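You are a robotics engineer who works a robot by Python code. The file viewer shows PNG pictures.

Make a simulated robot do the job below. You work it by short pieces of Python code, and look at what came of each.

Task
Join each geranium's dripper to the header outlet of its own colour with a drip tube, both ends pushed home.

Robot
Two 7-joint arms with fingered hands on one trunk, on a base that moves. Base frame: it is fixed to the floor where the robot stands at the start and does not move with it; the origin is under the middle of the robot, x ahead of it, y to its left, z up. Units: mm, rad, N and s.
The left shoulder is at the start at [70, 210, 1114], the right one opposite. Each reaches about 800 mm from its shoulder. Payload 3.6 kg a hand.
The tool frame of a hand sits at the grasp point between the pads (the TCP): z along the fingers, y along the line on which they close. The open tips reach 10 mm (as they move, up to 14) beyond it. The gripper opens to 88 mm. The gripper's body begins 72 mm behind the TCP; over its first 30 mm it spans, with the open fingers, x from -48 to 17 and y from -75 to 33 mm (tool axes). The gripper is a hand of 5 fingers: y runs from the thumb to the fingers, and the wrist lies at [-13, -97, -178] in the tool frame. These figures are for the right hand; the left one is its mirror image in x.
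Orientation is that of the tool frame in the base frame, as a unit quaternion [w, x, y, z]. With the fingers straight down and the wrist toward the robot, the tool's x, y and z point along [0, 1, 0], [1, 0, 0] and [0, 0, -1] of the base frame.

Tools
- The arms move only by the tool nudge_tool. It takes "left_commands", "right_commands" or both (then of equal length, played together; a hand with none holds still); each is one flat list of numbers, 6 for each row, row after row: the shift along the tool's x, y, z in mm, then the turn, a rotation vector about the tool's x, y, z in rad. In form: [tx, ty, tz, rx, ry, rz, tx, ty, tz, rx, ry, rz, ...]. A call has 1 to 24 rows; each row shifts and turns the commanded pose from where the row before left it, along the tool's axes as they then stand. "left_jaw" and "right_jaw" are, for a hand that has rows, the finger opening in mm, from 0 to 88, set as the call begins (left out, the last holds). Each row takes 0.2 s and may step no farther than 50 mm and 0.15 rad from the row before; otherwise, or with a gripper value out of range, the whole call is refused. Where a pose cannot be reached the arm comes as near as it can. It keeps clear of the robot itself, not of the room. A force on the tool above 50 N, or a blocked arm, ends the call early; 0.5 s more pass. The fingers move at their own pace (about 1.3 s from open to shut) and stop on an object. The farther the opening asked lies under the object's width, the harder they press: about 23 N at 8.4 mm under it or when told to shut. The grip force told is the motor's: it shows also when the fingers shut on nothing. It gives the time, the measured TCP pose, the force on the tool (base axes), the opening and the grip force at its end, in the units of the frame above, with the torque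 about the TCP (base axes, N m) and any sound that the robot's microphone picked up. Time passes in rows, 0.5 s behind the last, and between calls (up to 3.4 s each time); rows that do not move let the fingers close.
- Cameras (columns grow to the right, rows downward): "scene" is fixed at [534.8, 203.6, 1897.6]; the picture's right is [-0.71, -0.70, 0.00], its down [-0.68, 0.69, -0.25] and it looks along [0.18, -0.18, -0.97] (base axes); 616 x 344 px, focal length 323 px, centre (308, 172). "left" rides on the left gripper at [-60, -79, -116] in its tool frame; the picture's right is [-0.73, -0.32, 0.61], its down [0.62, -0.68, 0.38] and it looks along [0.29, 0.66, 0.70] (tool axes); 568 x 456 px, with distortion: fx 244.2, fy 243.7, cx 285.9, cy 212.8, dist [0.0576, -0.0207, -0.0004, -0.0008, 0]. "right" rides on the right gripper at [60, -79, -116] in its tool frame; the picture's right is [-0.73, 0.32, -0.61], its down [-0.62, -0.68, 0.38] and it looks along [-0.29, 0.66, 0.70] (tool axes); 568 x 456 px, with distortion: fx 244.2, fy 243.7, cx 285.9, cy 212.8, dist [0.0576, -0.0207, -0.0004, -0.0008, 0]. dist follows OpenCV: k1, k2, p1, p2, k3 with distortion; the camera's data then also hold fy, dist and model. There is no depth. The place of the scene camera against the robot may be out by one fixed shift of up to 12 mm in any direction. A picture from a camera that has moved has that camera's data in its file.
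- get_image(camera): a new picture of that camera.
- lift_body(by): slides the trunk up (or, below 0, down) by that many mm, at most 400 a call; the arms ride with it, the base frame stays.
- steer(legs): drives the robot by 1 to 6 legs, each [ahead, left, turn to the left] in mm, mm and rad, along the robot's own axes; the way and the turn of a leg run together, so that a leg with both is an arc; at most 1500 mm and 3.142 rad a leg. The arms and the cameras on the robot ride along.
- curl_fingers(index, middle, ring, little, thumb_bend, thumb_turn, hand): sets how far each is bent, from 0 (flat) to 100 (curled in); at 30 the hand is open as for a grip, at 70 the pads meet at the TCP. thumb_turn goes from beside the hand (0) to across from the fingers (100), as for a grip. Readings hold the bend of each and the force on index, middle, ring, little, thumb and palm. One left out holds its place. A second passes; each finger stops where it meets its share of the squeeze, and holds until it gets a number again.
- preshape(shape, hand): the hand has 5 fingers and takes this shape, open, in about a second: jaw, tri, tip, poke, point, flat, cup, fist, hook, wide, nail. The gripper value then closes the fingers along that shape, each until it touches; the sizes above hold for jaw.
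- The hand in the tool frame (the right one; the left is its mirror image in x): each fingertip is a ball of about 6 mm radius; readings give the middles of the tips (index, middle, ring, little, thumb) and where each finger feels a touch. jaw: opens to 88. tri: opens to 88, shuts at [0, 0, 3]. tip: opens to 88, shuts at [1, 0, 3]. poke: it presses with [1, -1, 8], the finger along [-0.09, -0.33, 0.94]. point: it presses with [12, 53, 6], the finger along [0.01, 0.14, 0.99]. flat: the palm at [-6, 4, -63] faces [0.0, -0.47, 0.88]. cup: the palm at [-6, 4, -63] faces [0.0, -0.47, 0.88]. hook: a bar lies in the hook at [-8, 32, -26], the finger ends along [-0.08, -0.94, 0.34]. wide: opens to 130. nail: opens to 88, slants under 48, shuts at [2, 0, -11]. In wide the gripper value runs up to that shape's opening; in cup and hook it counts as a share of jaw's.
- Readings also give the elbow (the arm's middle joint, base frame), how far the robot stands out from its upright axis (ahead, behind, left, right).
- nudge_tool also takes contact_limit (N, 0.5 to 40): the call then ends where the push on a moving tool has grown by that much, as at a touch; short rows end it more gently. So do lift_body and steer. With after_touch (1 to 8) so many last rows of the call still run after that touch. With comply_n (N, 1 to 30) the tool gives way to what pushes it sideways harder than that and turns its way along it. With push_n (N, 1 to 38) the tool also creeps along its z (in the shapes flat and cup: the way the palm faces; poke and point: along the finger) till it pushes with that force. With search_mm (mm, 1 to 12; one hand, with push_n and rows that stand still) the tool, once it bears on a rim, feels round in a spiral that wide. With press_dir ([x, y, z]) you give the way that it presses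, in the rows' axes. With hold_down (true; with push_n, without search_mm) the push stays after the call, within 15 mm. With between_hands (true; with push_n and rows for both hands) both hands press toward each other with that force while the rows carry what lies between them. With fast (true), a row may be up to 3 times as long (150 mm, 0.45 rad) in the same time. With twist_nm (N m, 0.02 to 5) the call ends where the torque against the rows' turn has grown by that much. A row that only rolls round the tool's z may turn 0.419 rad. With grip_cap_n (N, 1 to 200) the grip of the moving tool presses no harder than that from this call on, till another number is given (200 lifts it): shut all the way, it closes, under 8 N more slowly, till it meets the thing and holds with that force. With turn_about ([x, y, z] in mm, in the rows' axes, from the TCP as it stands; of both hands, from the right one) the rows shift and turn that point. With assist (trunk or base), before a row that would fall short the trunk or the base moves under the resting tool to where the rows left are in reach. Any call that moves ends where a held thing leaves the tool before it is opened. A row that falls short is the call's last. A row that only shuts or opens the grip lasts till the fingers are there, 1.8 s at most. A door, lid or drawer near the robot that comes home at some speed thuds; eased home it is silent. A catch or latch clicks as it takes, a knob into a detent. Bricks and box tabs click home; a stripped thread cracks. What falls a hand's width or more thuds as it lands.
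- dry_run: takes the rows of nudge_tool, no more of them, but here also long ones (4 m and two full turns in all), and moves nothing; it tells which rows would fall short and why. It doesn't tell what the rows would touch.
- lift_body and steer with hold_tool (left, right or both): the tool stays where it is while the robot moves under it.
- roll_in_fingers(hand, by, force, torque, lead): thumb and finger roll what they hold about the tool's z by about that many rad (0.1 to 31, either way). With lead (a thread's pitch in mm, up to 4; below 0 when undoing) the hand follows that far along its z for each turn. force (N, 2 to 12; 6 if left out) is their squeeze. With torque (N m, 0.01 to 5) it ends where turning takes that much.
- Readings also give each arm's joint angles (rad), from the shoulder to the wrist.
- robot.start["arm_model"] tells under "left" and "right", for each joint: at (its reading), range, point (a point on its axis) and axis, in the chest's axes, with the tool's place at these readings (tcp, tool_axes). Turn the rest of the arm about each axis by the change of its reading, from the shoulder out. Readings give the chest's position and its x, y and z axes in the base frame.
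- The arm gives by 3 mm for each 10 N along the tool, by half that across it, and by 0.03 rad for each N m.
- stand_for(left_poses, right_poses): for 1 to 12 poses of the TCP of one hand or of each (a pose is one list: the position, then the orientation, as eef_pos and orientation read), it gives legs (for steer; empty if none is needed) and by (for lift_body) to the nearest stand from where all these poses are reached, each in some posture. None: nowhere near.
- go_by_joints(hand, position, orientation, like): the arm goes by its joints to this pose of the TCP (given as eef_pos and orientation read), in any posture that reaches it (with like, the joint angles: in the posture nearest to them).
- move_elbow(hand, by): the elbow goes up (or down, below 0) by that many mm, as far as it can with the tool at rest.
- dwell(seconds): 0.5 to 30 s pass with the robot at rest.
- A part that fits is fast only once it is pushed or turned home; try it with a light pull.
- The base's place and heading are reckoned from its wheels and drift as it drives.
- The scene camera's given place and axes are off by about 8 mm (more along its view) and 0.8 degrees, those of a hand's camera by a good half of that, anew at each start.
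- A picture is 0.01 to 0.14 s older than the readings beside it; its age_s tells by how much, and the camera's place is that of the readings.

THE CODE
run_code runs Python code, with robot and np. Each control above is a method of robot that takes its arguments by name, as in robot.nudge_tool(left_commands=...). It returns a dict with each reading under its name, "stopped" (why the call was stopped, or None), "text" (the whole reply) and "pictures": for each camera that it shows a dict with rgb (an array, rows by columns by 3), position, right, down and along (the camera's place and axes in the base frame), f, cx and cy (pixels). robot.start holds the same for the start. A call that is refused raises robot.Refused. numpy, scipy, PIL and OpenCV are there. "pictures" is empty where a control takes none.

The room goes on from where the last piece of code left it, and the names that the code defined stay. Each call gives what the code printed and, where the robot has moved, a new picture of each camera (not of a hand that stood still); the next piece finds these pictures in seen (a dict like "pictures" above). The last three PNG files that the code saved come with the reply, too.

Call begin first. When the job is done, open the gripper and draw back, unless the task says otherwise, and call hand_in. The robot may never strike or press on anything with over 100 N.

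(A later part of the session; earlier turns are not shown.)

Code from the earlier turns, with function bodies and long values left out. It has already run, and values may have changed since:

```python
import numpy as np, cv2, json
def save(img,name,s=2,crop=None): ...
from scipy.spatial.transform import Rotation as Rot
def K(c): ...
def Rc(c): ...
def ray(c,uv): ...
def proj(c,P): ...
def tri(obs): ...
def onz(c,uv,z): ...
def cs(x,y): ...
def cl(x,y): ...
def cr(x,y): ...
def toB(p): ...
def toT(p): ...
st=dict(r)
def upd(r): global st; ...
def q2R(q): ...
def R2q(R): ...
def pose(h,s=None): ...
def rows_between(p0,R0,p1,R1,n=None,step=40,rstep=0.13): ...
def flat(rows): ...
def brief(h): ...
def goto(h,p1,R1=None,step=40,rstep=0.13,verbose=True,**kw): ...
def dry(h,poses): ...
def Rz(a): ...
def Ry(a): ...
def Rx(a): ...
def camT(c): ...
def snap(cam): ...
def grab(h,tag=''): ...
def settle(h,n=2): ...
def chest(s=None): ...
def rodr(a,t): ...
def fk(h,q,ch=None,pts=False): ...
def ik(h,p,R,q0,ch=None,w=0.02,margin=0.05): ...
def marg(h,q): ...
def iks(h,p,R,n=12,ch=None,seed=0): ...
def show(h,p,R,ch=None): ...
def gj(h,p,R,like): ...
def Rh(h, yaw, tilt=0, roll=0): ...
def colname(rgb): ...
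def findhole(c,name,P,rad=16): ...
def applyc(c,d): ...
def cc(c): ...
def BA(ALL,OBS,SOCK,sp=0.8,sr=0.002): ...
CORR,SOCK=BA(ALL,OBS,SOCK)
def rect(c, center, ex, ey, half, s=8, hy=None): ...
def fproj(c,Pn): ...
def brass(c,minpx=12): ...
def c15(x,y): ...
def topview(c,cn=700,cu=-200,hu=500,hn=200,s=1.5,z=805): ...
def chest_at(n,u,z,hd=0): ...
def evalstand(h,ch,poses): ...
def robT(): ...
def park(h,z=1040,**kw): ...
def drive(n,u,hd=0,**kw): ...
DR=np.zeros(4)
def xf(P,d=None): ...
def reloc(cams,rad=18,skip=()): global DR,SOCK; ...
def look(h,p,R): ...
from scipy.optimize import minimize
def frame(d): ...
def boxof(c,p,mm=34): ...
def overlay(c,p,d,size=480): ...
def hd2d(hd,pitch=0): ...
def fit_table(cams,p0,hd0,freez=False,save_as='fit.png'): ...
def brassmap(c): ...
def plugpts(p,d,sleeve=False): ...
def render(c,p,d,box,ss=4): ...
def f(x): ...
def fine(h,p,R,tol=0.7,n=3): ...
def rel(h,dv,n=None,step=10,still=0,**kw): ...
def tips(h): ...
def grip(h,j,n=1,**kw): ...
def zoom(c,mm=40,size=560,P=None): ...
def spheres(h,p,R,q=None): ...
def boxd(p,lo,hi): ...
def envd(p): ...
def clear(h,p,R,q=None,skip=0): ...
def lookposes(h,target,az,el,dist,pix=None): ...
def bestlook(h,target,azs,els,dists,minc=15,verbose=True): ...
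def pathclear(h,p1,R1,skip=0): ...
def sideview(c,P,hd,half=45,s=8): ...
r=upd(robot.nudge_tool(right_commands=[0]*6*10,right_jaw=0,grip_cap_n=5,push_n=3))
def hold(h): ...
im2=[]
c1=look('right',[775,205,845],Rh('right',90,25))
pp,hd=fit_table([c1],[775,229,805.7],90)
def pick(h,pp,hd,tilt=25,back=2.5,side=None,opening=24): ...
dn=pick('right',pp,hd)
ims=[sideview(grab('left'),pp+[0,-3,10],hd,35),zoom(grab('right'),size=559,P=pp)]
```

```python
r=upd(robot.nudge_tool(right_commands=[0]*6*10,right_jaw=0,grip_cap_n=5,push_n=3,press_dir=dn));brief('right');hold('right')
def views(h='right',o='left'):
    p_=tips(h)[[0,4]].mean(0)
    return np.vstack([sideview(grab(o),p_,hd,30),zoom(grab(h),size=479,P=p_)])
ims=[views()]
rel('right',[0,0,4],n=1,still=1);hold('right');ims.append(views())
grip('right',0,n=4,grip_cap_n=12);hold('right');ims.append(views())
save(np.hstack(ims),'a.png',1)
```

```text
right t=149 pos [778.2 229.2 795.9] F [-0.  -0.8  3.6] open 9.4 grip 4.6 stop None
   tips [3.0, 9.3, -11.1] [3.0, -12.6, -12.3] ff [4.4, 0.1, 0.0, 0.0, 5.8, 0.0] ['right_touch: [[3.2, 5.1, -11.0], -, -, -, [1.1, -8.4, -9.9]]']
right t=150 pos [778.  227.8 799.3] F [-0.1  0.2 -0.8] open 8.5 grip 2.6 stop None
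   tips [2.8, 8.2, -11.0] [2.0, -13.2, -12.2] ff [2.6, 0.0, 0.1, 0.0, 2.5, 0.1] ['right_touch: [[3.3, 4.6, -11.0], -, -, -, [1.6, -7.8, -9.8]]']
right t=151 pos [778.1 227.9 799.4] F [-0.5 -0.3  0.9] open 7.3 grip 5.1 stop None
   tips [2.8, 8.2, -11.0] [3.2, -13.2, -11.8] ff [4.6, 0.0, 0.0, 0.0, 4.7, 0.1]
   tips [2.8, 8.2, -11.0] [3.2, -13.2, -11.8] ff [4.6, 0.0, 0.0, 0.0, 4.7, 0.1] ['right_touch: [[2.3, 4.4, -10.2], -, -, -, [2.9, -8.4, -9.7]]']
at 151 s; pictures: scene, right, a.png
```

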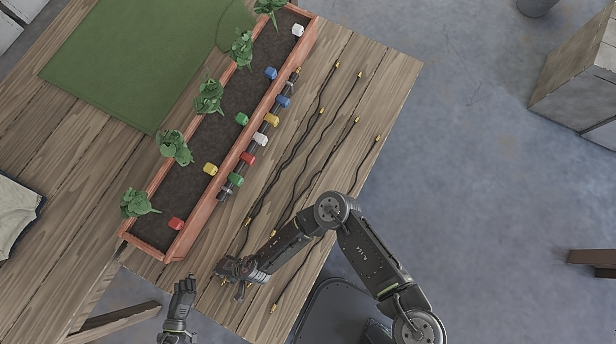

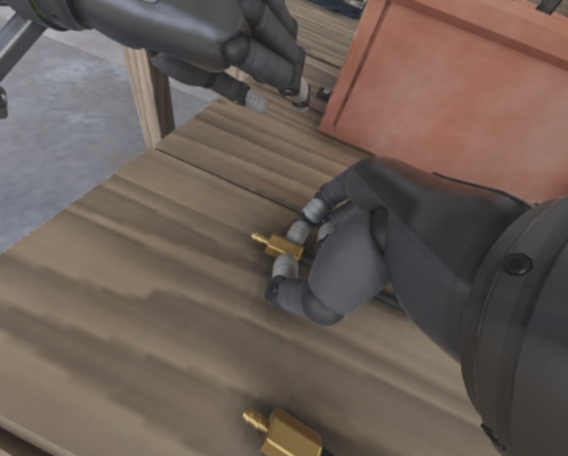

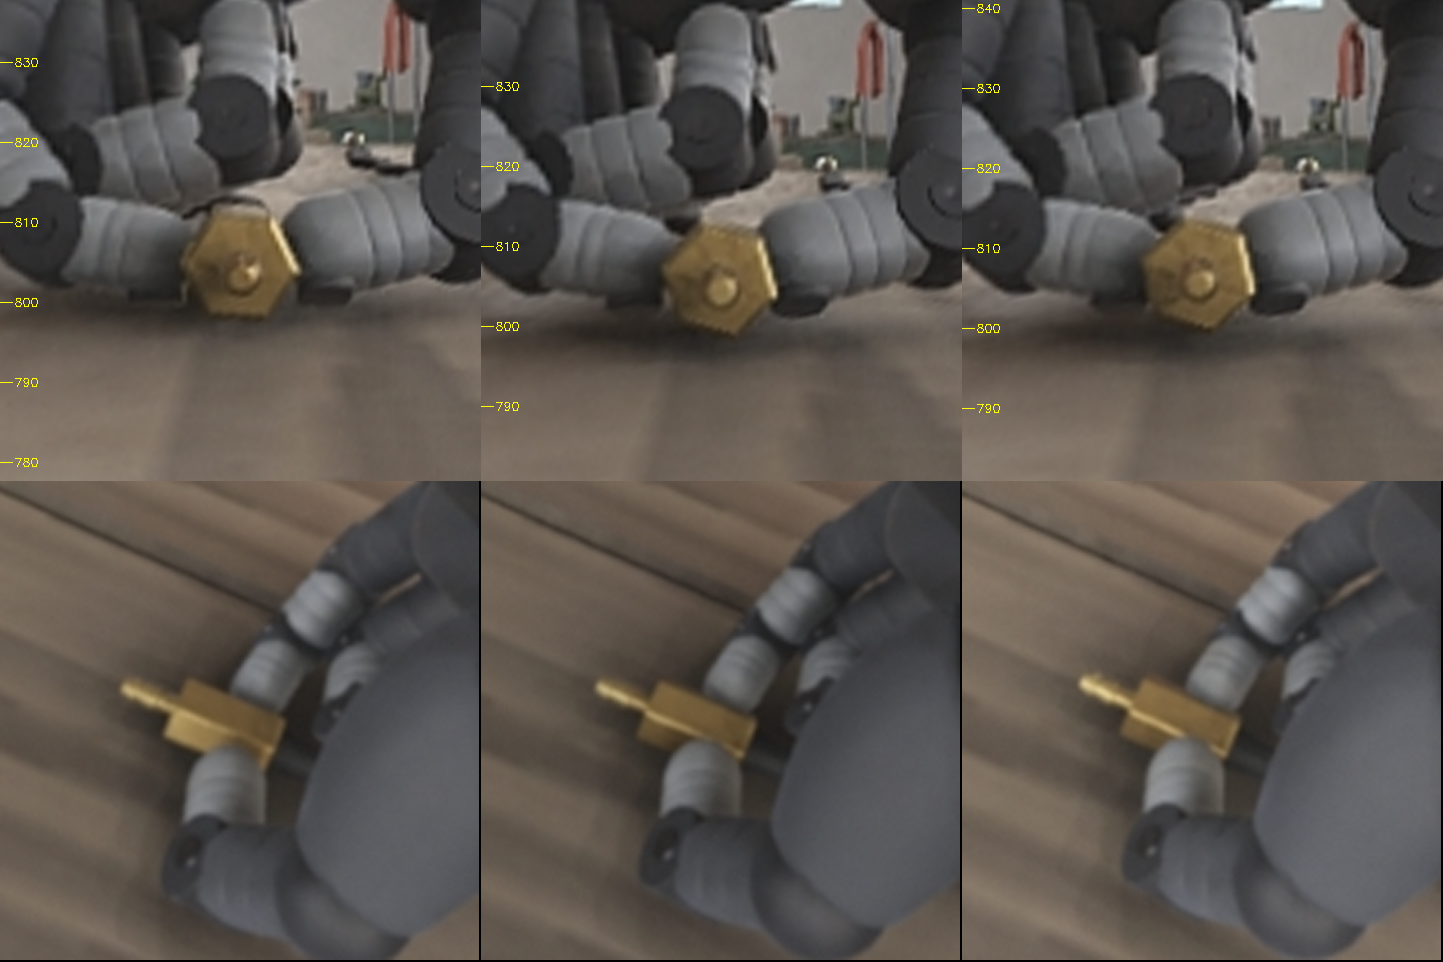

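```python
r=upd(robot.nudge_tool(right_commands=[0]*6*10,right_jaw=0,grip_cap_n=4,push_n=8,press_dir=dn));brief('right');hold('right')
ims=[views()]
r=upd(robot.nudge_tool(right_commands=[0]*6*8,right_jaw=0,grip_cap_n=20,push_n=8,press_dir=dn));brief('right');hold('right')
ims.append(views())
rel('right',[0,0,6],n=1,still=2);hold('right');ims.append(views())
save(np.hstack(ims),'a.png',1)
```

```text
right t=153 pos [777.9 230.6 794.9] F [-0.9  0.6  7. ] open 8.7 grip 4.1 stop None
   tips [2.8, 8.2, -11.0] [3.2, -13.2, -11.8] ff [6.7, 0.0, 0.0, 0.0, 6.9, 0.0] ['right_touch: [[1.0, 8.1, -9.1], -, -, -, [1.7, -9.3, -10.0]]']
right t=155 pos [778.1 230.7 794.7] F [-1.   0.5  7.4] open 7.4 grip 20.1 stop None
   tips [3.4, 7.9, -10.9] [3.1, -13.0, -12.6] ff [20.7, 0.1, 0.1, 0.0, 22.3, 0.1] ['right_touch: [[3.0, 4.6, -10.6], -, -, -, [3.5, -8.6, -9.2]]']
right t=156 pos [777.6 229.2 796.7] F [ 0.7 -0.3 -0.4] open 5.4 grip 9.0 stop None
   tips [3.2, 6.6, -9.3] [2.4, -11.5, -10.8] ff [7.9, 0.0, 0.0, 0.1, 8.3, 0.1] ['right_touch: [[2.5, 4.0, -10.5], -, -, -, [2.8, -7.6, -10.4]]']
at 156 s; pictures: scene, a.png
```

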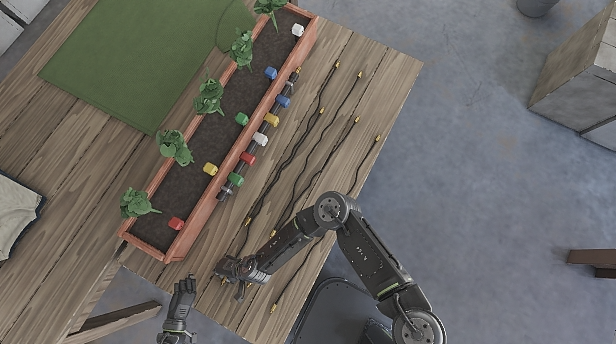

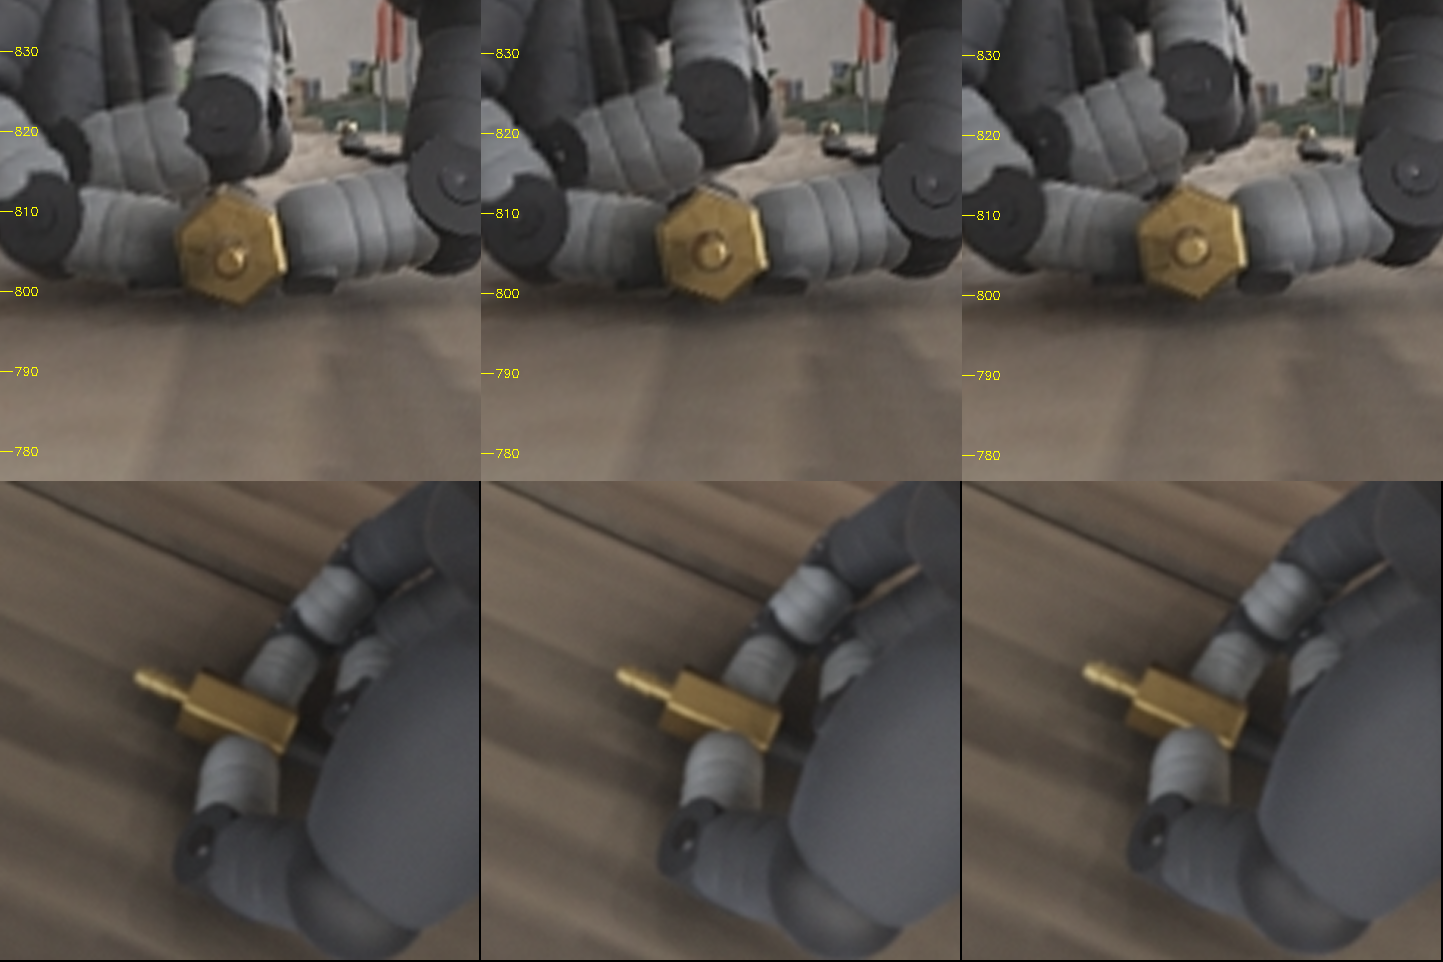

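```python
rel('right',[0,0,6],n=1,still=1);hold('right')
grip('right',0,n=6,grip_cap_n=20);ims=[views()]
rel('right',[0,0,30],n=4,still=2);hold('right');ims.append(views())
grip('right',0,n=6,grip_cap_n=200);ims.append(views())
save(np.hstack(ims),'a.png',1)
```

```text
right t=157 pos [779.1 229.9 801.8] F [ 0.1 -0.1 -0.1] open 5.6 grip 8.8 stop None
   tips [3.2, 6.6, -9.3] [1.4, -12.0, -12.3] ff [8.0, 0.0, 0.0, 0.0, 8.2, 0.1] ['right_touch: [[3.0, 4.4, -11.1], -, -, -, [3.3, -7.8, -10.7]]']
right t=158 pos [779.  230.1 801.8] F [-0.2 -1.1 -0.4] open 5.6 grip 9.2 stop None
   tips [3.2, 6.6, -9.3] [1.4, -12.0, -12.3] ff [8.0, 0.1, 0.1, 0.0, 8.3, 0.0]
right t=159 pos [777.  228.2 833.1] F [ 0.1 -0.4  0.6] open 5.7 grip 9.5 stop None
   tips [3.2, 6.6, -9.3] [1.4, -12.0, -12.3] ff [7.9, 0.0, 0.0, 0.0, 8.1, 0.0] ['right_touch: [[3.4, 4.3, -10.6], -, -, -, [2.1, -8.2, -10.5]]']
right t=160 pos [777.  228.3 833.1] F [ 0.5  0.4 -0.4] open 6.1 grip 10.3 stop None
   tips [5.4, 7.0, -11.3] [2.8, -12.4, -11.8] ff [8.7, 0.0, 0.0, 0.1, 9.0, 0.0]
at 160 s; pictures: scene, right, a.png
```

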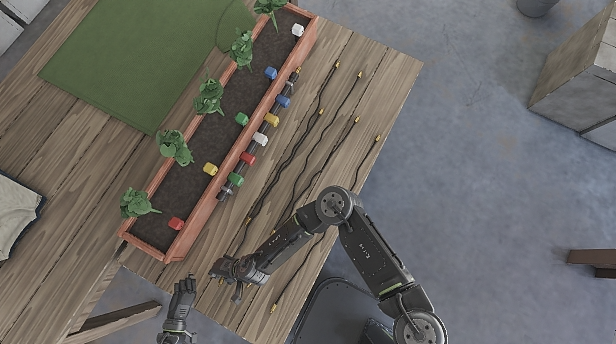

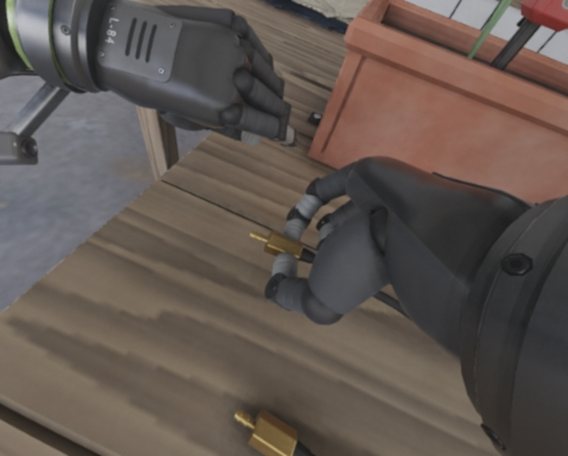

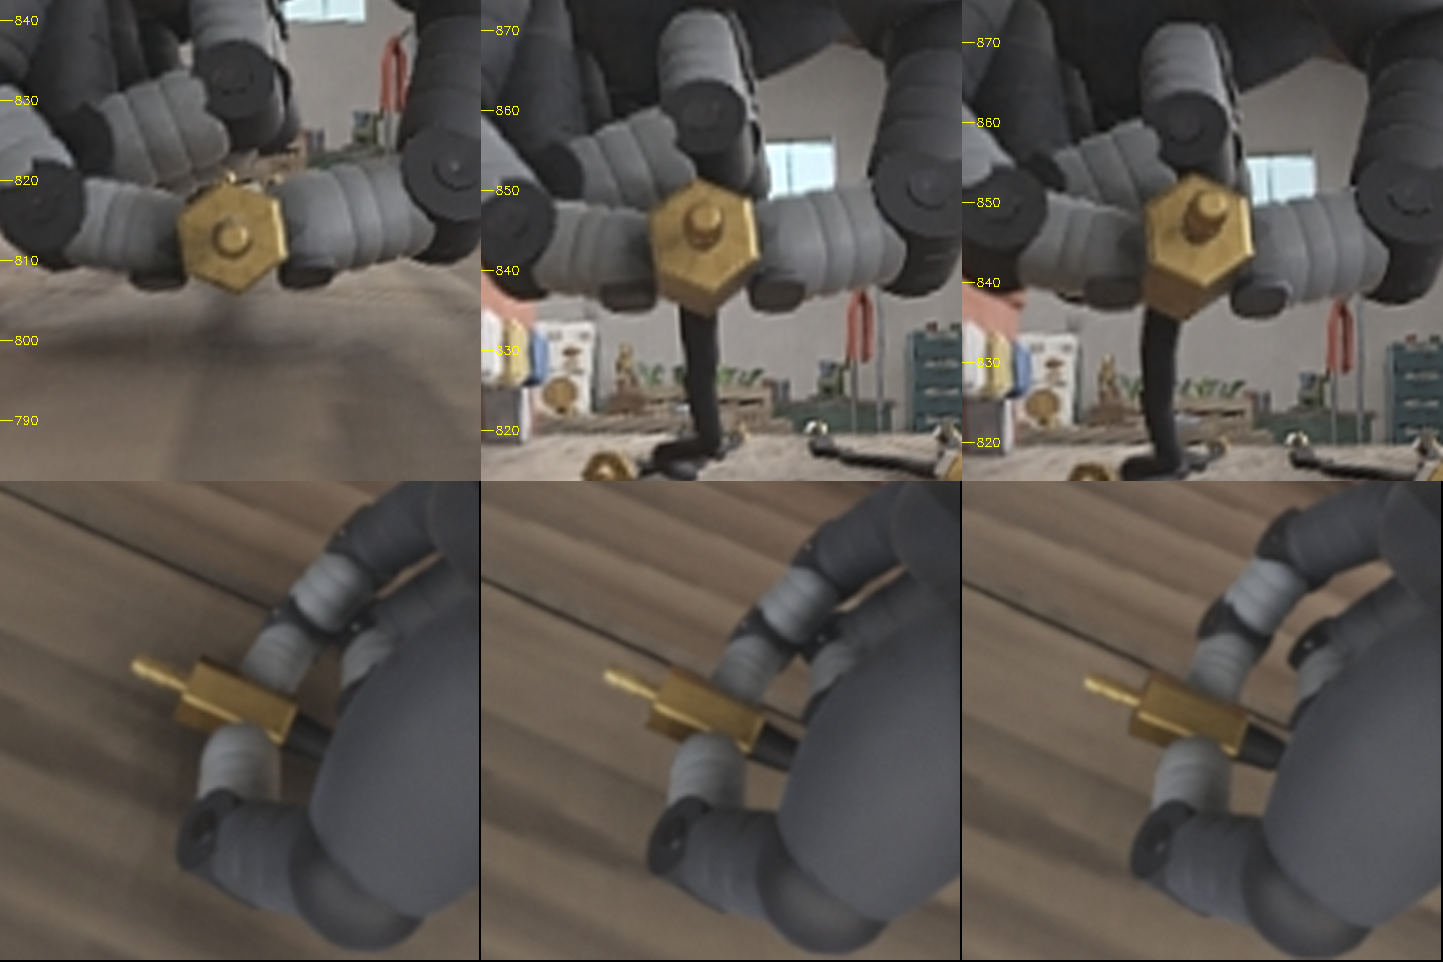

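```python
rel('right',[0,0,-32],n=4)
grip('right',0,n=4,grip_cap_n=5);ims=[views()]
grip('right',0,n=6,grip_cap_n=12);ims.append(views())
grip('right',0,n=6,grip_cap_n=22);ims.append(views())
save(np.hstack(ims),'a.png',1)
```

```text
right t=162 pos [778.3 228.1 800.8] F [-0.5 -0.2 -0.1] open 5.8 grip 10.0 stop None
right t=163 pos [778.1 228.3 800.7] F [ 0.4  0.8 -0.7] open 7.0 grip 3.0 stop None
   tips [2.7, 8.0, -10.0] [2.9, -12.8, -10.8] ff [2.8, 0.0, 0.1, 0.0, 2.9, 0.0]
right t=164 pos [778.1 228.2 800.7] F [-0.6  0.1 -0.8] open 6.7 grip 5.3 stop None
   tips [2.7, 8.0, -10.0] [2.9, -12.8, -10.8] ff [4.6, 0.0, 0.1, 0.0, 4.6, 0.0]
right t=166 pos [778.1 228.3 800.7] F [-0.  -0.7 -0.8] open 6.1 grip 10.1 stop None
   tips [2.7, 7.9, -10.7] [3.0, -12.1, -11.8] ff [9.0, 0.0, 0.1, 0.0, 9.1, 0.1]
at 166 s; pictures: scene, right, a.png
```

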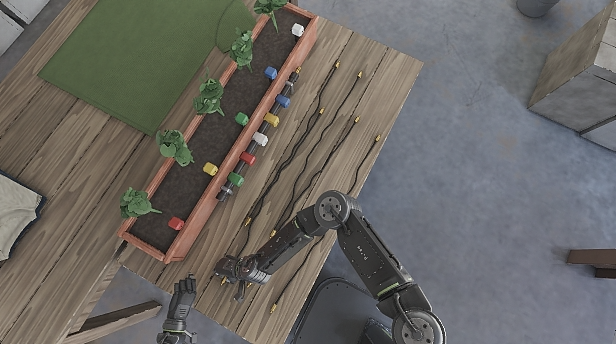

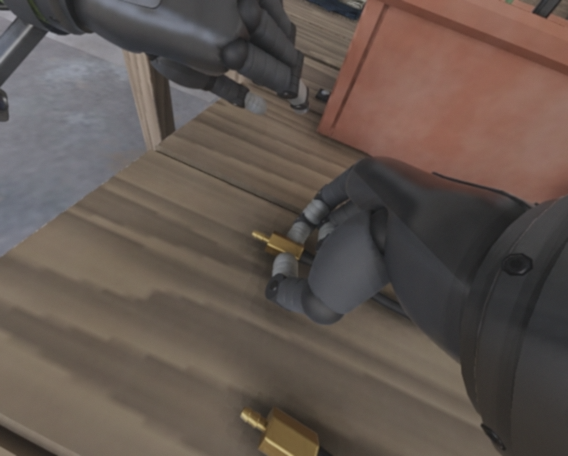

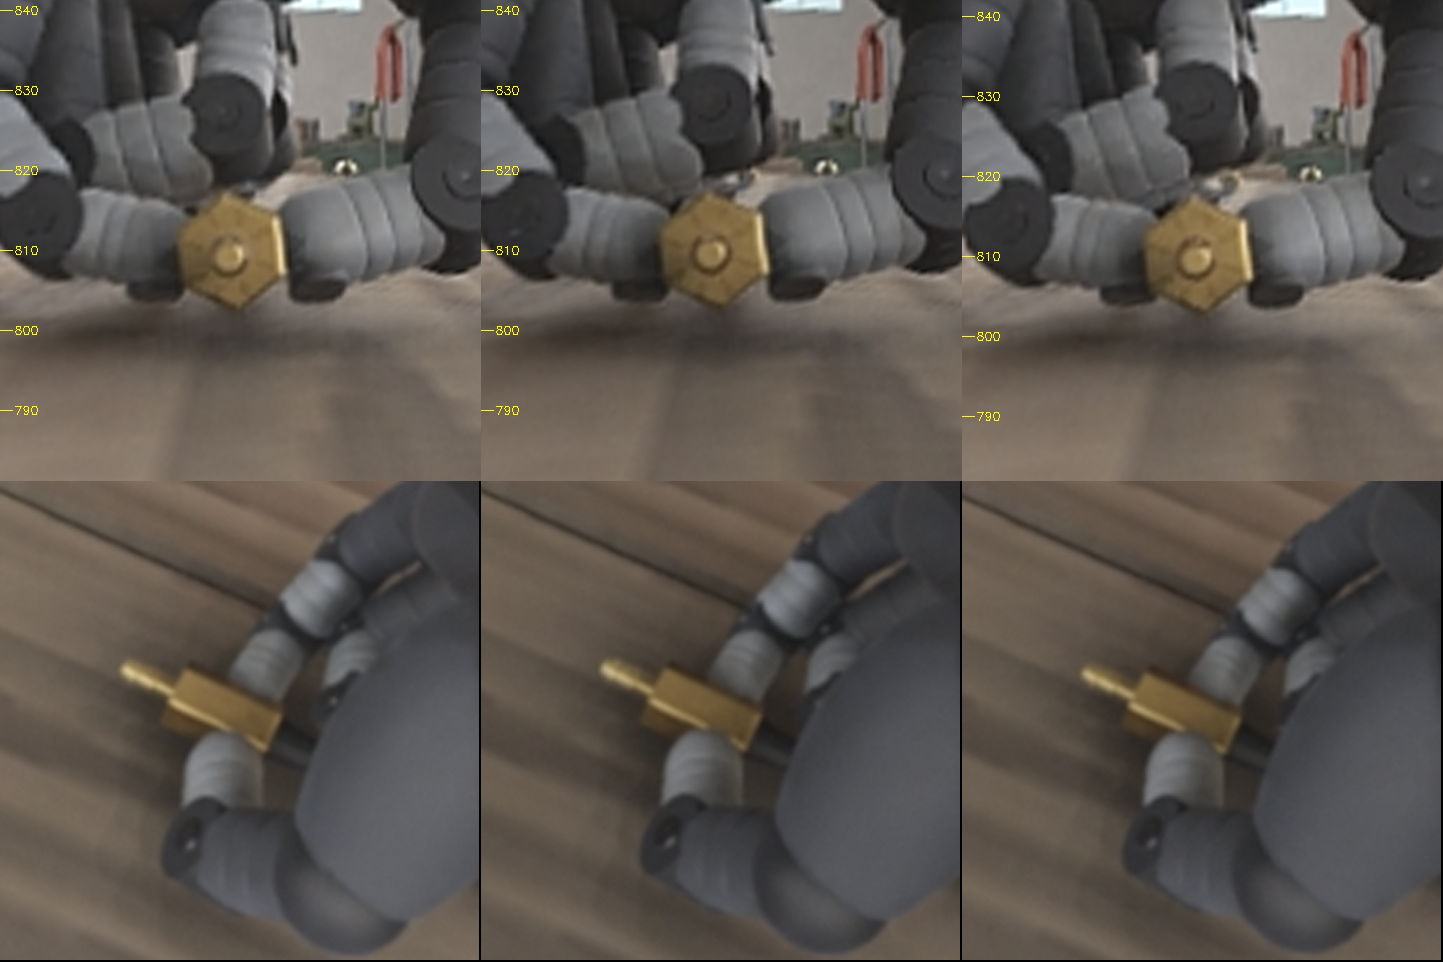

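```python
goto('left',[780,400,950])
def scene_top(name='top.png',z=805):
    c=camT(robot.get_image(camera='scene')['pictures']['scene']);c['position']=c['position']+np.array([-2,14,0])+DR[:3]
    save(topview(c,720,-200,560,260,1.4,z),name,1)
grip('right',0,n=2,grip_cap_n=200)
goto('right',[785,215,850],Rh('right',80,25),step=15,rstep=0.08)
goto('right',[810,120,880],Rh('right',40,25),step=15,rstep=0.08)
c1=grab('right');scene_top('a.png')
goto('right',[830,0,870],Rh('right',15,25,10),step=15,rstep=0.08)
c2=grab('right');scene_top('b.png');hold('right')
save(np.hstack([zoom(c) for c in [c1,c2]]),'c.png',1)
```

```text
left t=167 pos [779.3 401.5 949.5] F [-0.2 -1.1 -0.7] open 27.8 grip 0.0 stop None
   err [-0.7  1.5 -0.5] rot 0.002
right t=168 pos [778.5 228.  801. ] F [ 0.3  0.2 -1. ] open 6.1 grip 9.5 stop None
   tips [2.7, 7.9, -10.7] [3.0, -12.1, -11.8] ff [9.1, 0.0, 0.0, 0.0, 9.0, 0.0]
right t=170 pos [783.3 214.9 850.6] F [-0.   0.3  0.2] open 6.1 grip 10.8 stop None
   err [-1.7 -0.1  0.6] rot 0.005
right t=172 pos [809.7 121.5 879.7] F [-0.1  0.3  1.1] open 6.1 grip 10.2 stop None
   err [-0.3  1.5 -0.3] rot 0.006
right t=174 pos [830.1  -1.8 869.5] F [-1.   0.4 -0.9] open 6.0 grip 10.1 stop None
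   err [ 0.1 -1.8 -0.5] rot 0.003
   tips [2.7, 6.8, -10.1] [2.7, -11.8, -12.4] ff [10.0, 0.0, 0.0, 0.0, 10.3, 0.0] ['right_touch: [[2.7, 4.9, -10.5], -, -, -, [3.5, -8.3, -10.7]]']
at 174 s; pictures: scene, right, left, a.png, b.png, c.png
```

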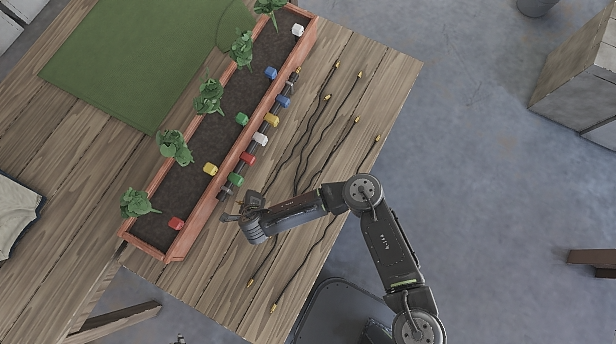

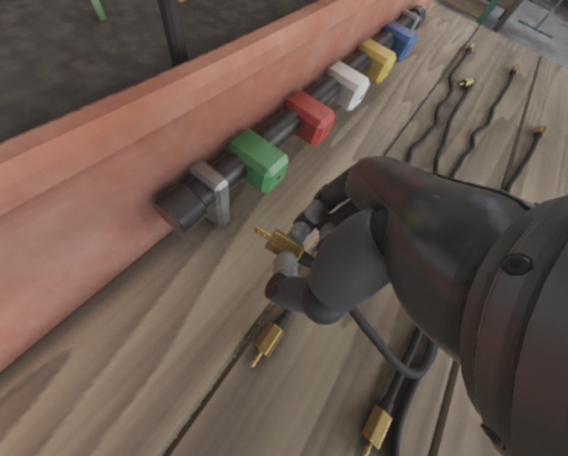

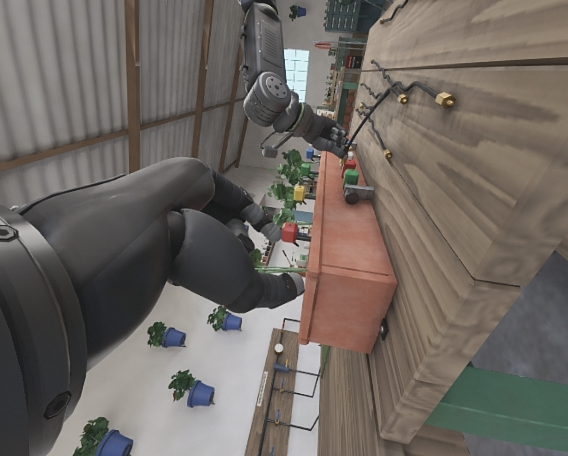

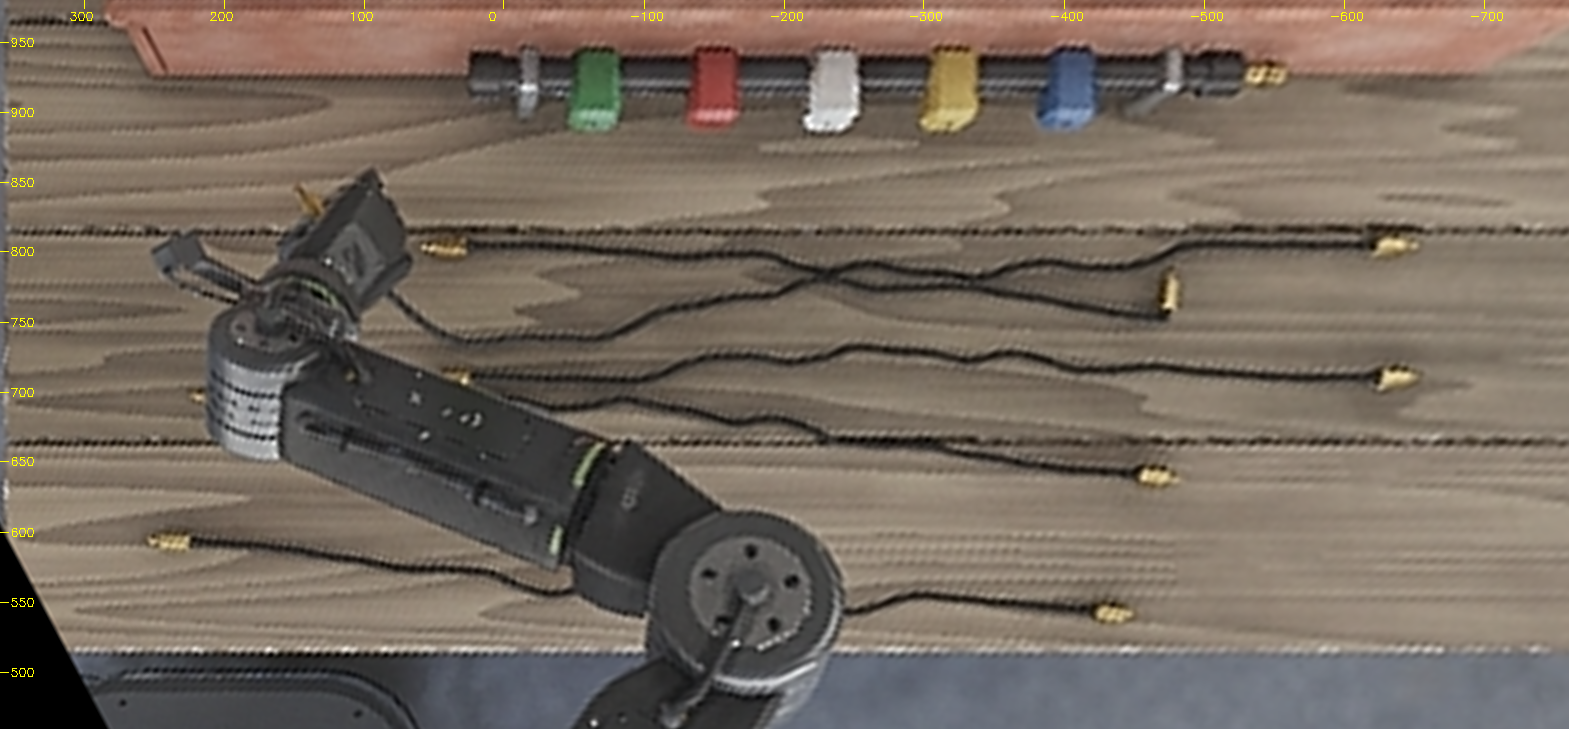

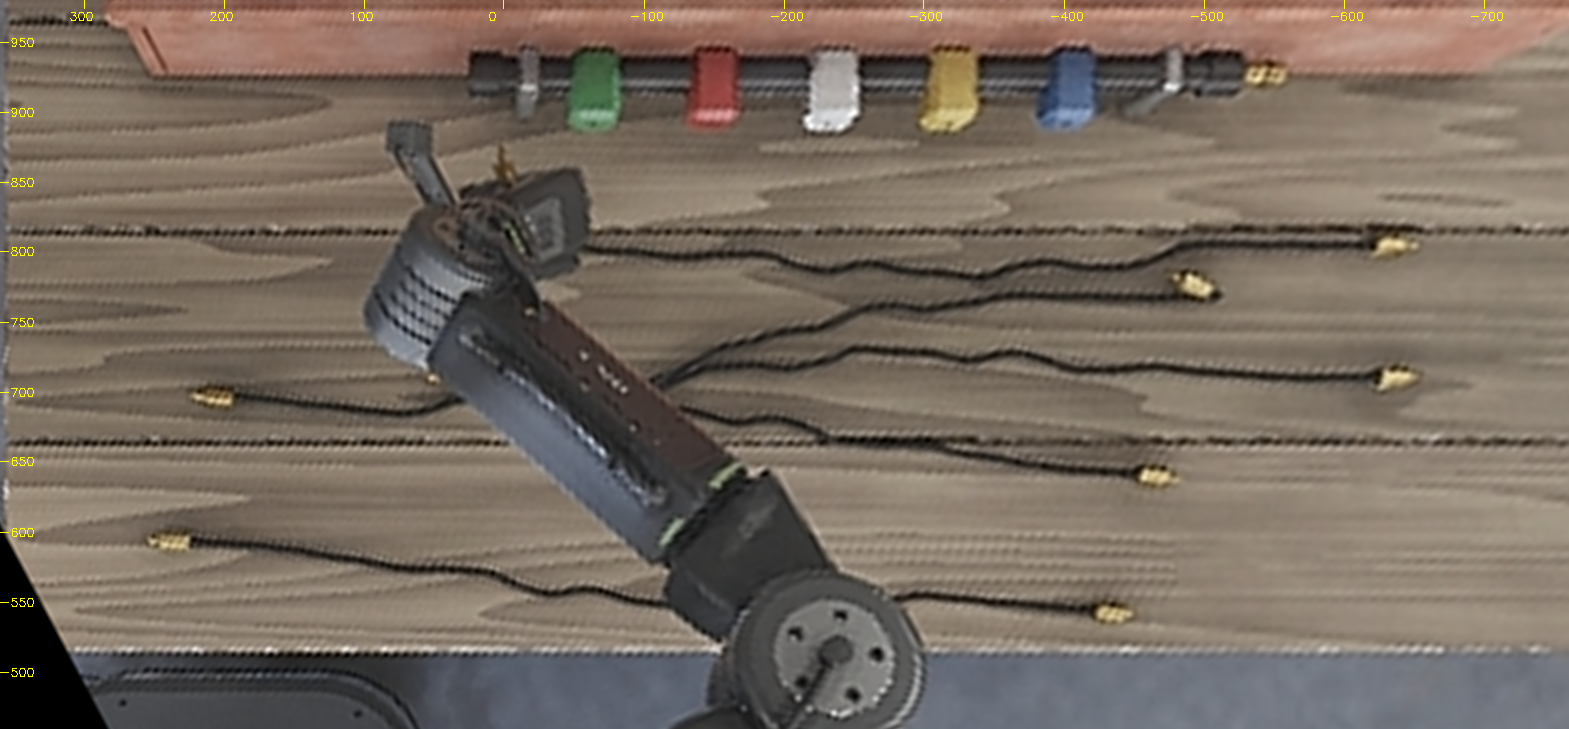

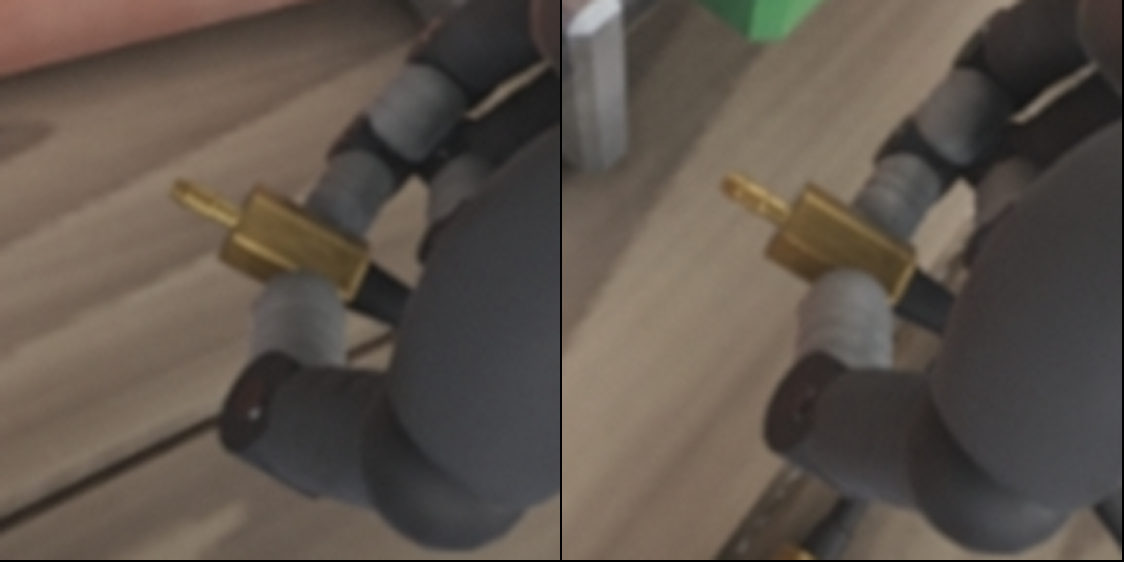

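```python
p_=tips('right')[[0,4]].mean(0);print(p_)
bl=bestlook('left',p_,[105,115,125],[0,10],[200,240]);print(pathclear('left',*bl),dry('left',[bl]))
```

```text
[827.7  -2.  881.1]
0.50 [837.7 155.1 889. ] [0.75, 0.17, -1.26, 1.37, -0.68, -0.46, 0.97] [42. 68.] (125, 0, 240, (370, 90))
0.50 [833.3 152.  914.1] [0.74, 0.16, -1.26, 1.42, -0.83, -0.52, 0.83] [41. 49.] (125, 0, 240, (370, 90))
0.48 [823.8 131.9 921.1] [0.9, 0.2, -1.52, 1.25, -1.66, -0.55, 2.32] [40. 51.] (125, 0, 240, (430, 190))
[42.1 67.7 -0. ] every row is in reach
left fingertips at the last pose, as now bent (base frame): [[772.0, 375.0, 901.0], [730.0, 393.0, 915.0], [727.0, 406.0, 925.0], [725.0, 414.0, 931.0], [751.0, 399.0, 875.0]]
at 174 s; pictures: scene
```

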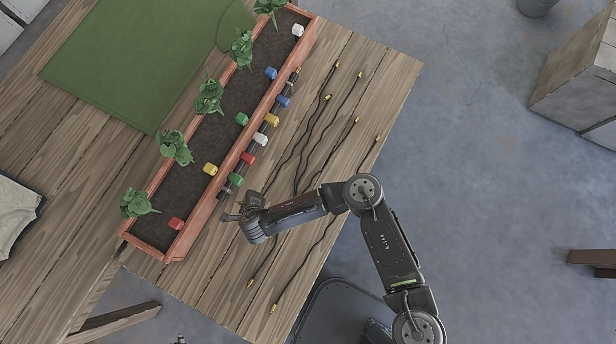

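```python
bl=bestlook('left',p_+[15,-30,-10],[112],[0],[220]);pc=pathclear('left',*bl);print(pc)
assert min(pc[:2])>15
goto('left',*bl);settle('left')
def occl(c,h,box):
    # soft mask of what the pinching fingers may hide
    x0,y0,x1,y1=box;im=c['rgb'][y0:y1,x0:x1].astype(float)
    gray=(im.max(2)-im.min(2))<0.12*im.max(2)+6
    t=tips(h)[[0,4]];m=np.zeros(gray.shape,np.uint8);mid=t.mean(0)
    for a in t:
        if np.linalg.norm(a-c['position'])>np.linalg.norm(mid-c['position'])+4: continue
        b=a+(a-mid)/np.linalg.norm(a-mid)*25
        uv=fproj(c,np.array([a,b]))-[x0,y0];rr=8.5*244/((a-c['position'])@Rc(c))[2]
        cv2.line(m,tuple(int(v) for v in uv[0]),tuple(int(v) for v in uv[1]),1,int(2*rr))
    return cv2.dilate((gray&(m>0)).astype(np.uint8),np.ones((3,3)))>0
def d2hp(d): return np.degrees(np.arctan2(d[1],d[0])),np.degrees(np.arcsin(d[2]))
INH={}
def fit_held(h,cams,p0=None,d0=None,save_as='fit.png',prior=0.0,verbose=True):
    cams=[cc(c) for c in cams];tp,tR=pose(h);s=1 if h=='right' else -1
    if p0 is None:
        if h in INH: p0,d0=tp+tR@INH[h][0],tR@INH[h][1]
        else:
            d0=tR@np.array([s*np.cos(.25),0,np.sin(.25)]);p0=tips(h)[[0,4]].mean(0)+3*d0
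    d0,a,b=frame(d0)
    boxes=[boxof(c,p0,30) for c in cams];ms=[brassmap(c)[q[1]:q[3],q[0]:q[2]] for c,q in zip(cams,boxes)]
    ws=[np.where(occl(c,h,q),0.03,1.0) for c,q in zip(cams,boxes)]
    def un(x):
        d=d0+0.07*(x[3]*a+x[4]*b);return p0+x[:3],d/np.linalg.norm(d)
    def f(x):
        p,d=un(x);return sum((w*(render(c,p,d,q)-m)**2).sum() for c,q,m,w in zip(cams,boxes,ms,ws))+prior*(x@x)
    x=np.zeros(5)
    for sc in [2.5,1,0.5]: x=minimize(f,x,method='Nelder-Mead',options=dict(initial_simplex=np.r_[[x],x+np.eye(5)*sc],xatol=0.02,fatol=0.05)).x
    p,d=un(x);INH[h]=(tR.T@(p-tp),tR.T@d);dt=INH[h][1]
    if verbose: print('held t=%.0f'%st['time'],p,'heading %.1f pitch %.1f'%d2hp(d),'pin tip',p+20*d,'| in tool',INH[h][0],'lean %.1f side %.1f'%(np.degrees(np.arctan2(dt[2],s*dt[0])),np.degrees(np.arcsin(dt[1]))),'cost %.0f'%f(x))
    ov=np.hstack([overlay(c,p,d,420) for c in cams])
    if save_as: save(ov,save_as,1)
    return p,d
for i in range(3):
    p,d=fit_held('right',[grab('right'),grab('left')],save_as='fit%d.png'%min(i,1))
    if i<2: upd(robot.dwell(seconds=8))
```

```text
0.29 [741.8  20.7 858.5] [0.92, -0.06, -1.45, 1.03, -1.27, 0.44, -0.1] [24. 21.] (112, 0, 220, (420, 330))
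[24.  20.9 -0. ]
left t=178 pos [742.8  18.2 860.9] F [-0.  -1.1 -0.3] open 27.8 grip 0.0 stop None
   err [ 0.9 -2.5  2.4] rot 0.006
held t=179 [832.2  -1.2 881.1] heading 10.1 pitch 9.9 pin tip [851.6   2.2 884.5] | in tool [ 6.4 -1.9 -8.9] lean 14.3 side 3.2 cost 514
held t=187 [832.9  -0.6 881.4] heading 15.2 pitch 15.6 pin tip [851.5   4.5 886.8] | in tool [ 7.2 -2.4 -8.6] lean 9.6 side -2.7 cost 499
held t=195 [833.7  -1.7 881.7] heading 12.2 pitch 16.4 pin tip [852.5   2.4 887.3] | in tool [ 7.9 -1.2 -9. ] lean 8.3 side -0.0 cost 496
at 195 s; pictures: scene, left, fit0.png, fit1.png
```

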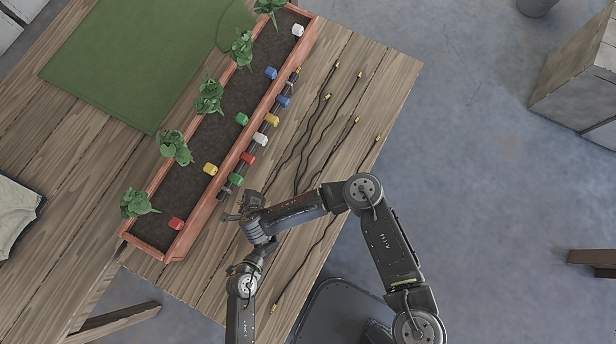

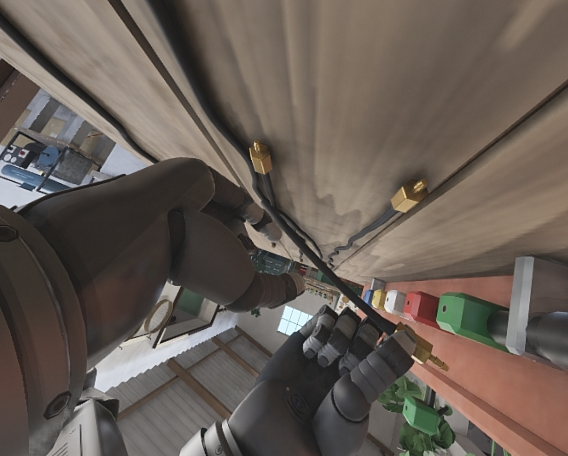

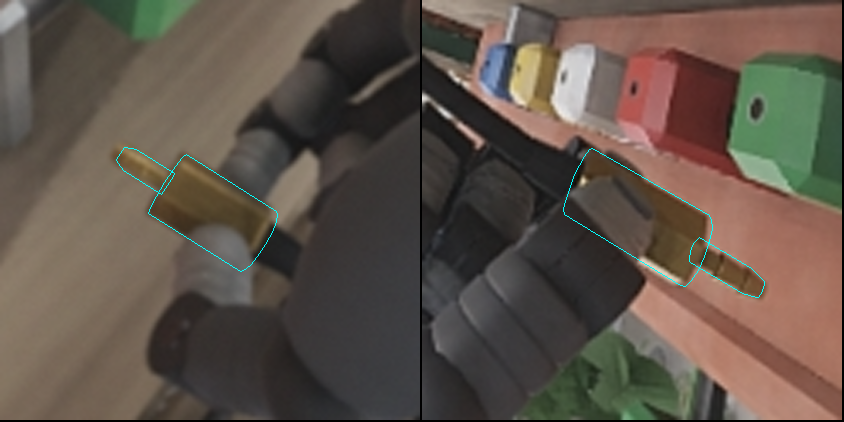

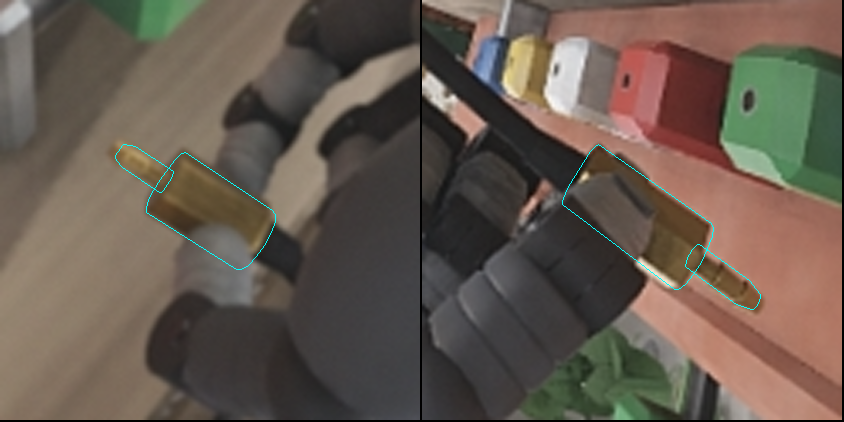

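```python
def ndir(): return hd2d(np.degrees(DR[3]))
def aim(h,name,gap,roll=None,pitch=0,yaw=0,off=(0,0,0)):
    # hand pose that puts the held pin's tip 'gap' mm before the hole
    tp,tR=pose(h);pt,dt=INH[h];s=1 if h=='right' else -1
    want=hd2d(np.degrees(DR[3])+yaw,pitch)
    if roll is not None: tR=Rh(h,0,np.degrees(np.arctan2(dt[2],s*dt[0])),roll)
    d=tR@dt;ax=np.cross(d,want);R=Rot.from_rotvec(ax/max(np.linalg.norm(ax),1e-9)*np.arccos(np.clip(d@want,-1,1))).as_matrix()@tR
    tip=SOCK[name]-gap*ndir()+np.array(off,float)
    return tip-20*want-R@pt,R
for ro in [-10,0,10,20]:
    p,R=aim('right','hgreen',-10,ro)
    q,e,er,_=ik('right',p,R,np.array(st['right_joint angles']))
    print(ro,p,np.round(q,2).tolist(),round(e,1),np.round([envd(a)-r for a,r in spheres('right',p,R,q)]),clear('right',p,R,q)[1].round(),dry('right',[(p,R)])[:200].split('\n')[0])
```

```text
-10 [861.  -65.8 838.6] [1.53, 0.39, -2.34, 1.02, 1.22, -1.34, 2.47] 0.0 [ -5.   1.   1.  16.  37.  -1.  39.  96. 153. 219. 287.] 45.0 every row is in reach
0 [861.  -64.1 838.2] [1.53, 0.5, -2.22, 1.07, 1.24, -1.27, 2.4] 0.0 [ -5.   1.   2.  14.  40.  15.  32.  94. 160. 228. 298.] 57.0 every row is in reach
10 [861.  -62.3 838.2] [1.51, 0.59, -2.09, 1.08, 1.29, -1.21, 2.3] 0.0 [ -5.  -0.   4.  14.  31.  -7.  14.  97. 167. 237. 305.] 66.0 every row is in reach
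20 [861.  -60.6 838.4] [1.47, 0.67, -1.97, 1.07, 1.38, -1.15, 2.17] 0.0 [ -5.  -1.   6.  14.  30. -26.   6. 102. 173. 245. 298.] 76.0 every row is in reach
at 195 s; pictures: scene
```

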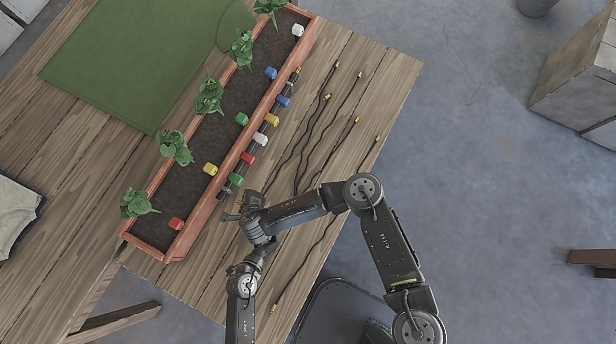

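```python
p,R=aim('right','hgreen',25,0);goto('right',p+[0,0,5],R,step=20,rstep=0.08)
p,R=aim('right','hgreen',12,0);goto('right',p,R,step=10)
cr_,cl_=grab('right'),grab('left')
p,d=fit_held('right',[cr_,cl_]);print('hole',SOCK['hgreen'],'tip-hole',p+20*d-SOCK['hgreen'])
for k in ['hgreen','hred']:
    uv=findhole(cc(cl_),k,SOCK[k],6);print(k,uv,fproj(cc(cl_),SOCK[k]))
save(np.hstack([zoom(c,50,P=SOCK['hgreen']-[15,0,0]) for c in [cr_,cl_]]),'a.png',1)
```

```text
right t=197 pos [826.  -64.8 843.1] F [ 0.1  0.5 -0.4] open 5.3 grip 10.2 stop None
   err [-0.  -0.7 -0.1] rot 0.005
right t=198 pos [840.2 -61.9 838.1] F [0.6 0.6 0.4] open 5.1 grip 10.0 stop None
   err [ 1.2  2.2 -0.1] rot 0.006
held t=198 [846.4 -60.9 849.5] heading -14.8 pitch -2.2 pin tip [865.7 -66.  848.8] | in tool [  7.8  -1.  -10.4] lean 10.7 side 14.5 cost 146
hole [877.6 -62.8 848.2] tip-hole [-11.8  -3.2   0.5]
hgreen None [[445.7 307.4]]
hred None [[409.1 302.2]]
at 198 s; pictures: scene, right, fit.png, a.png
```

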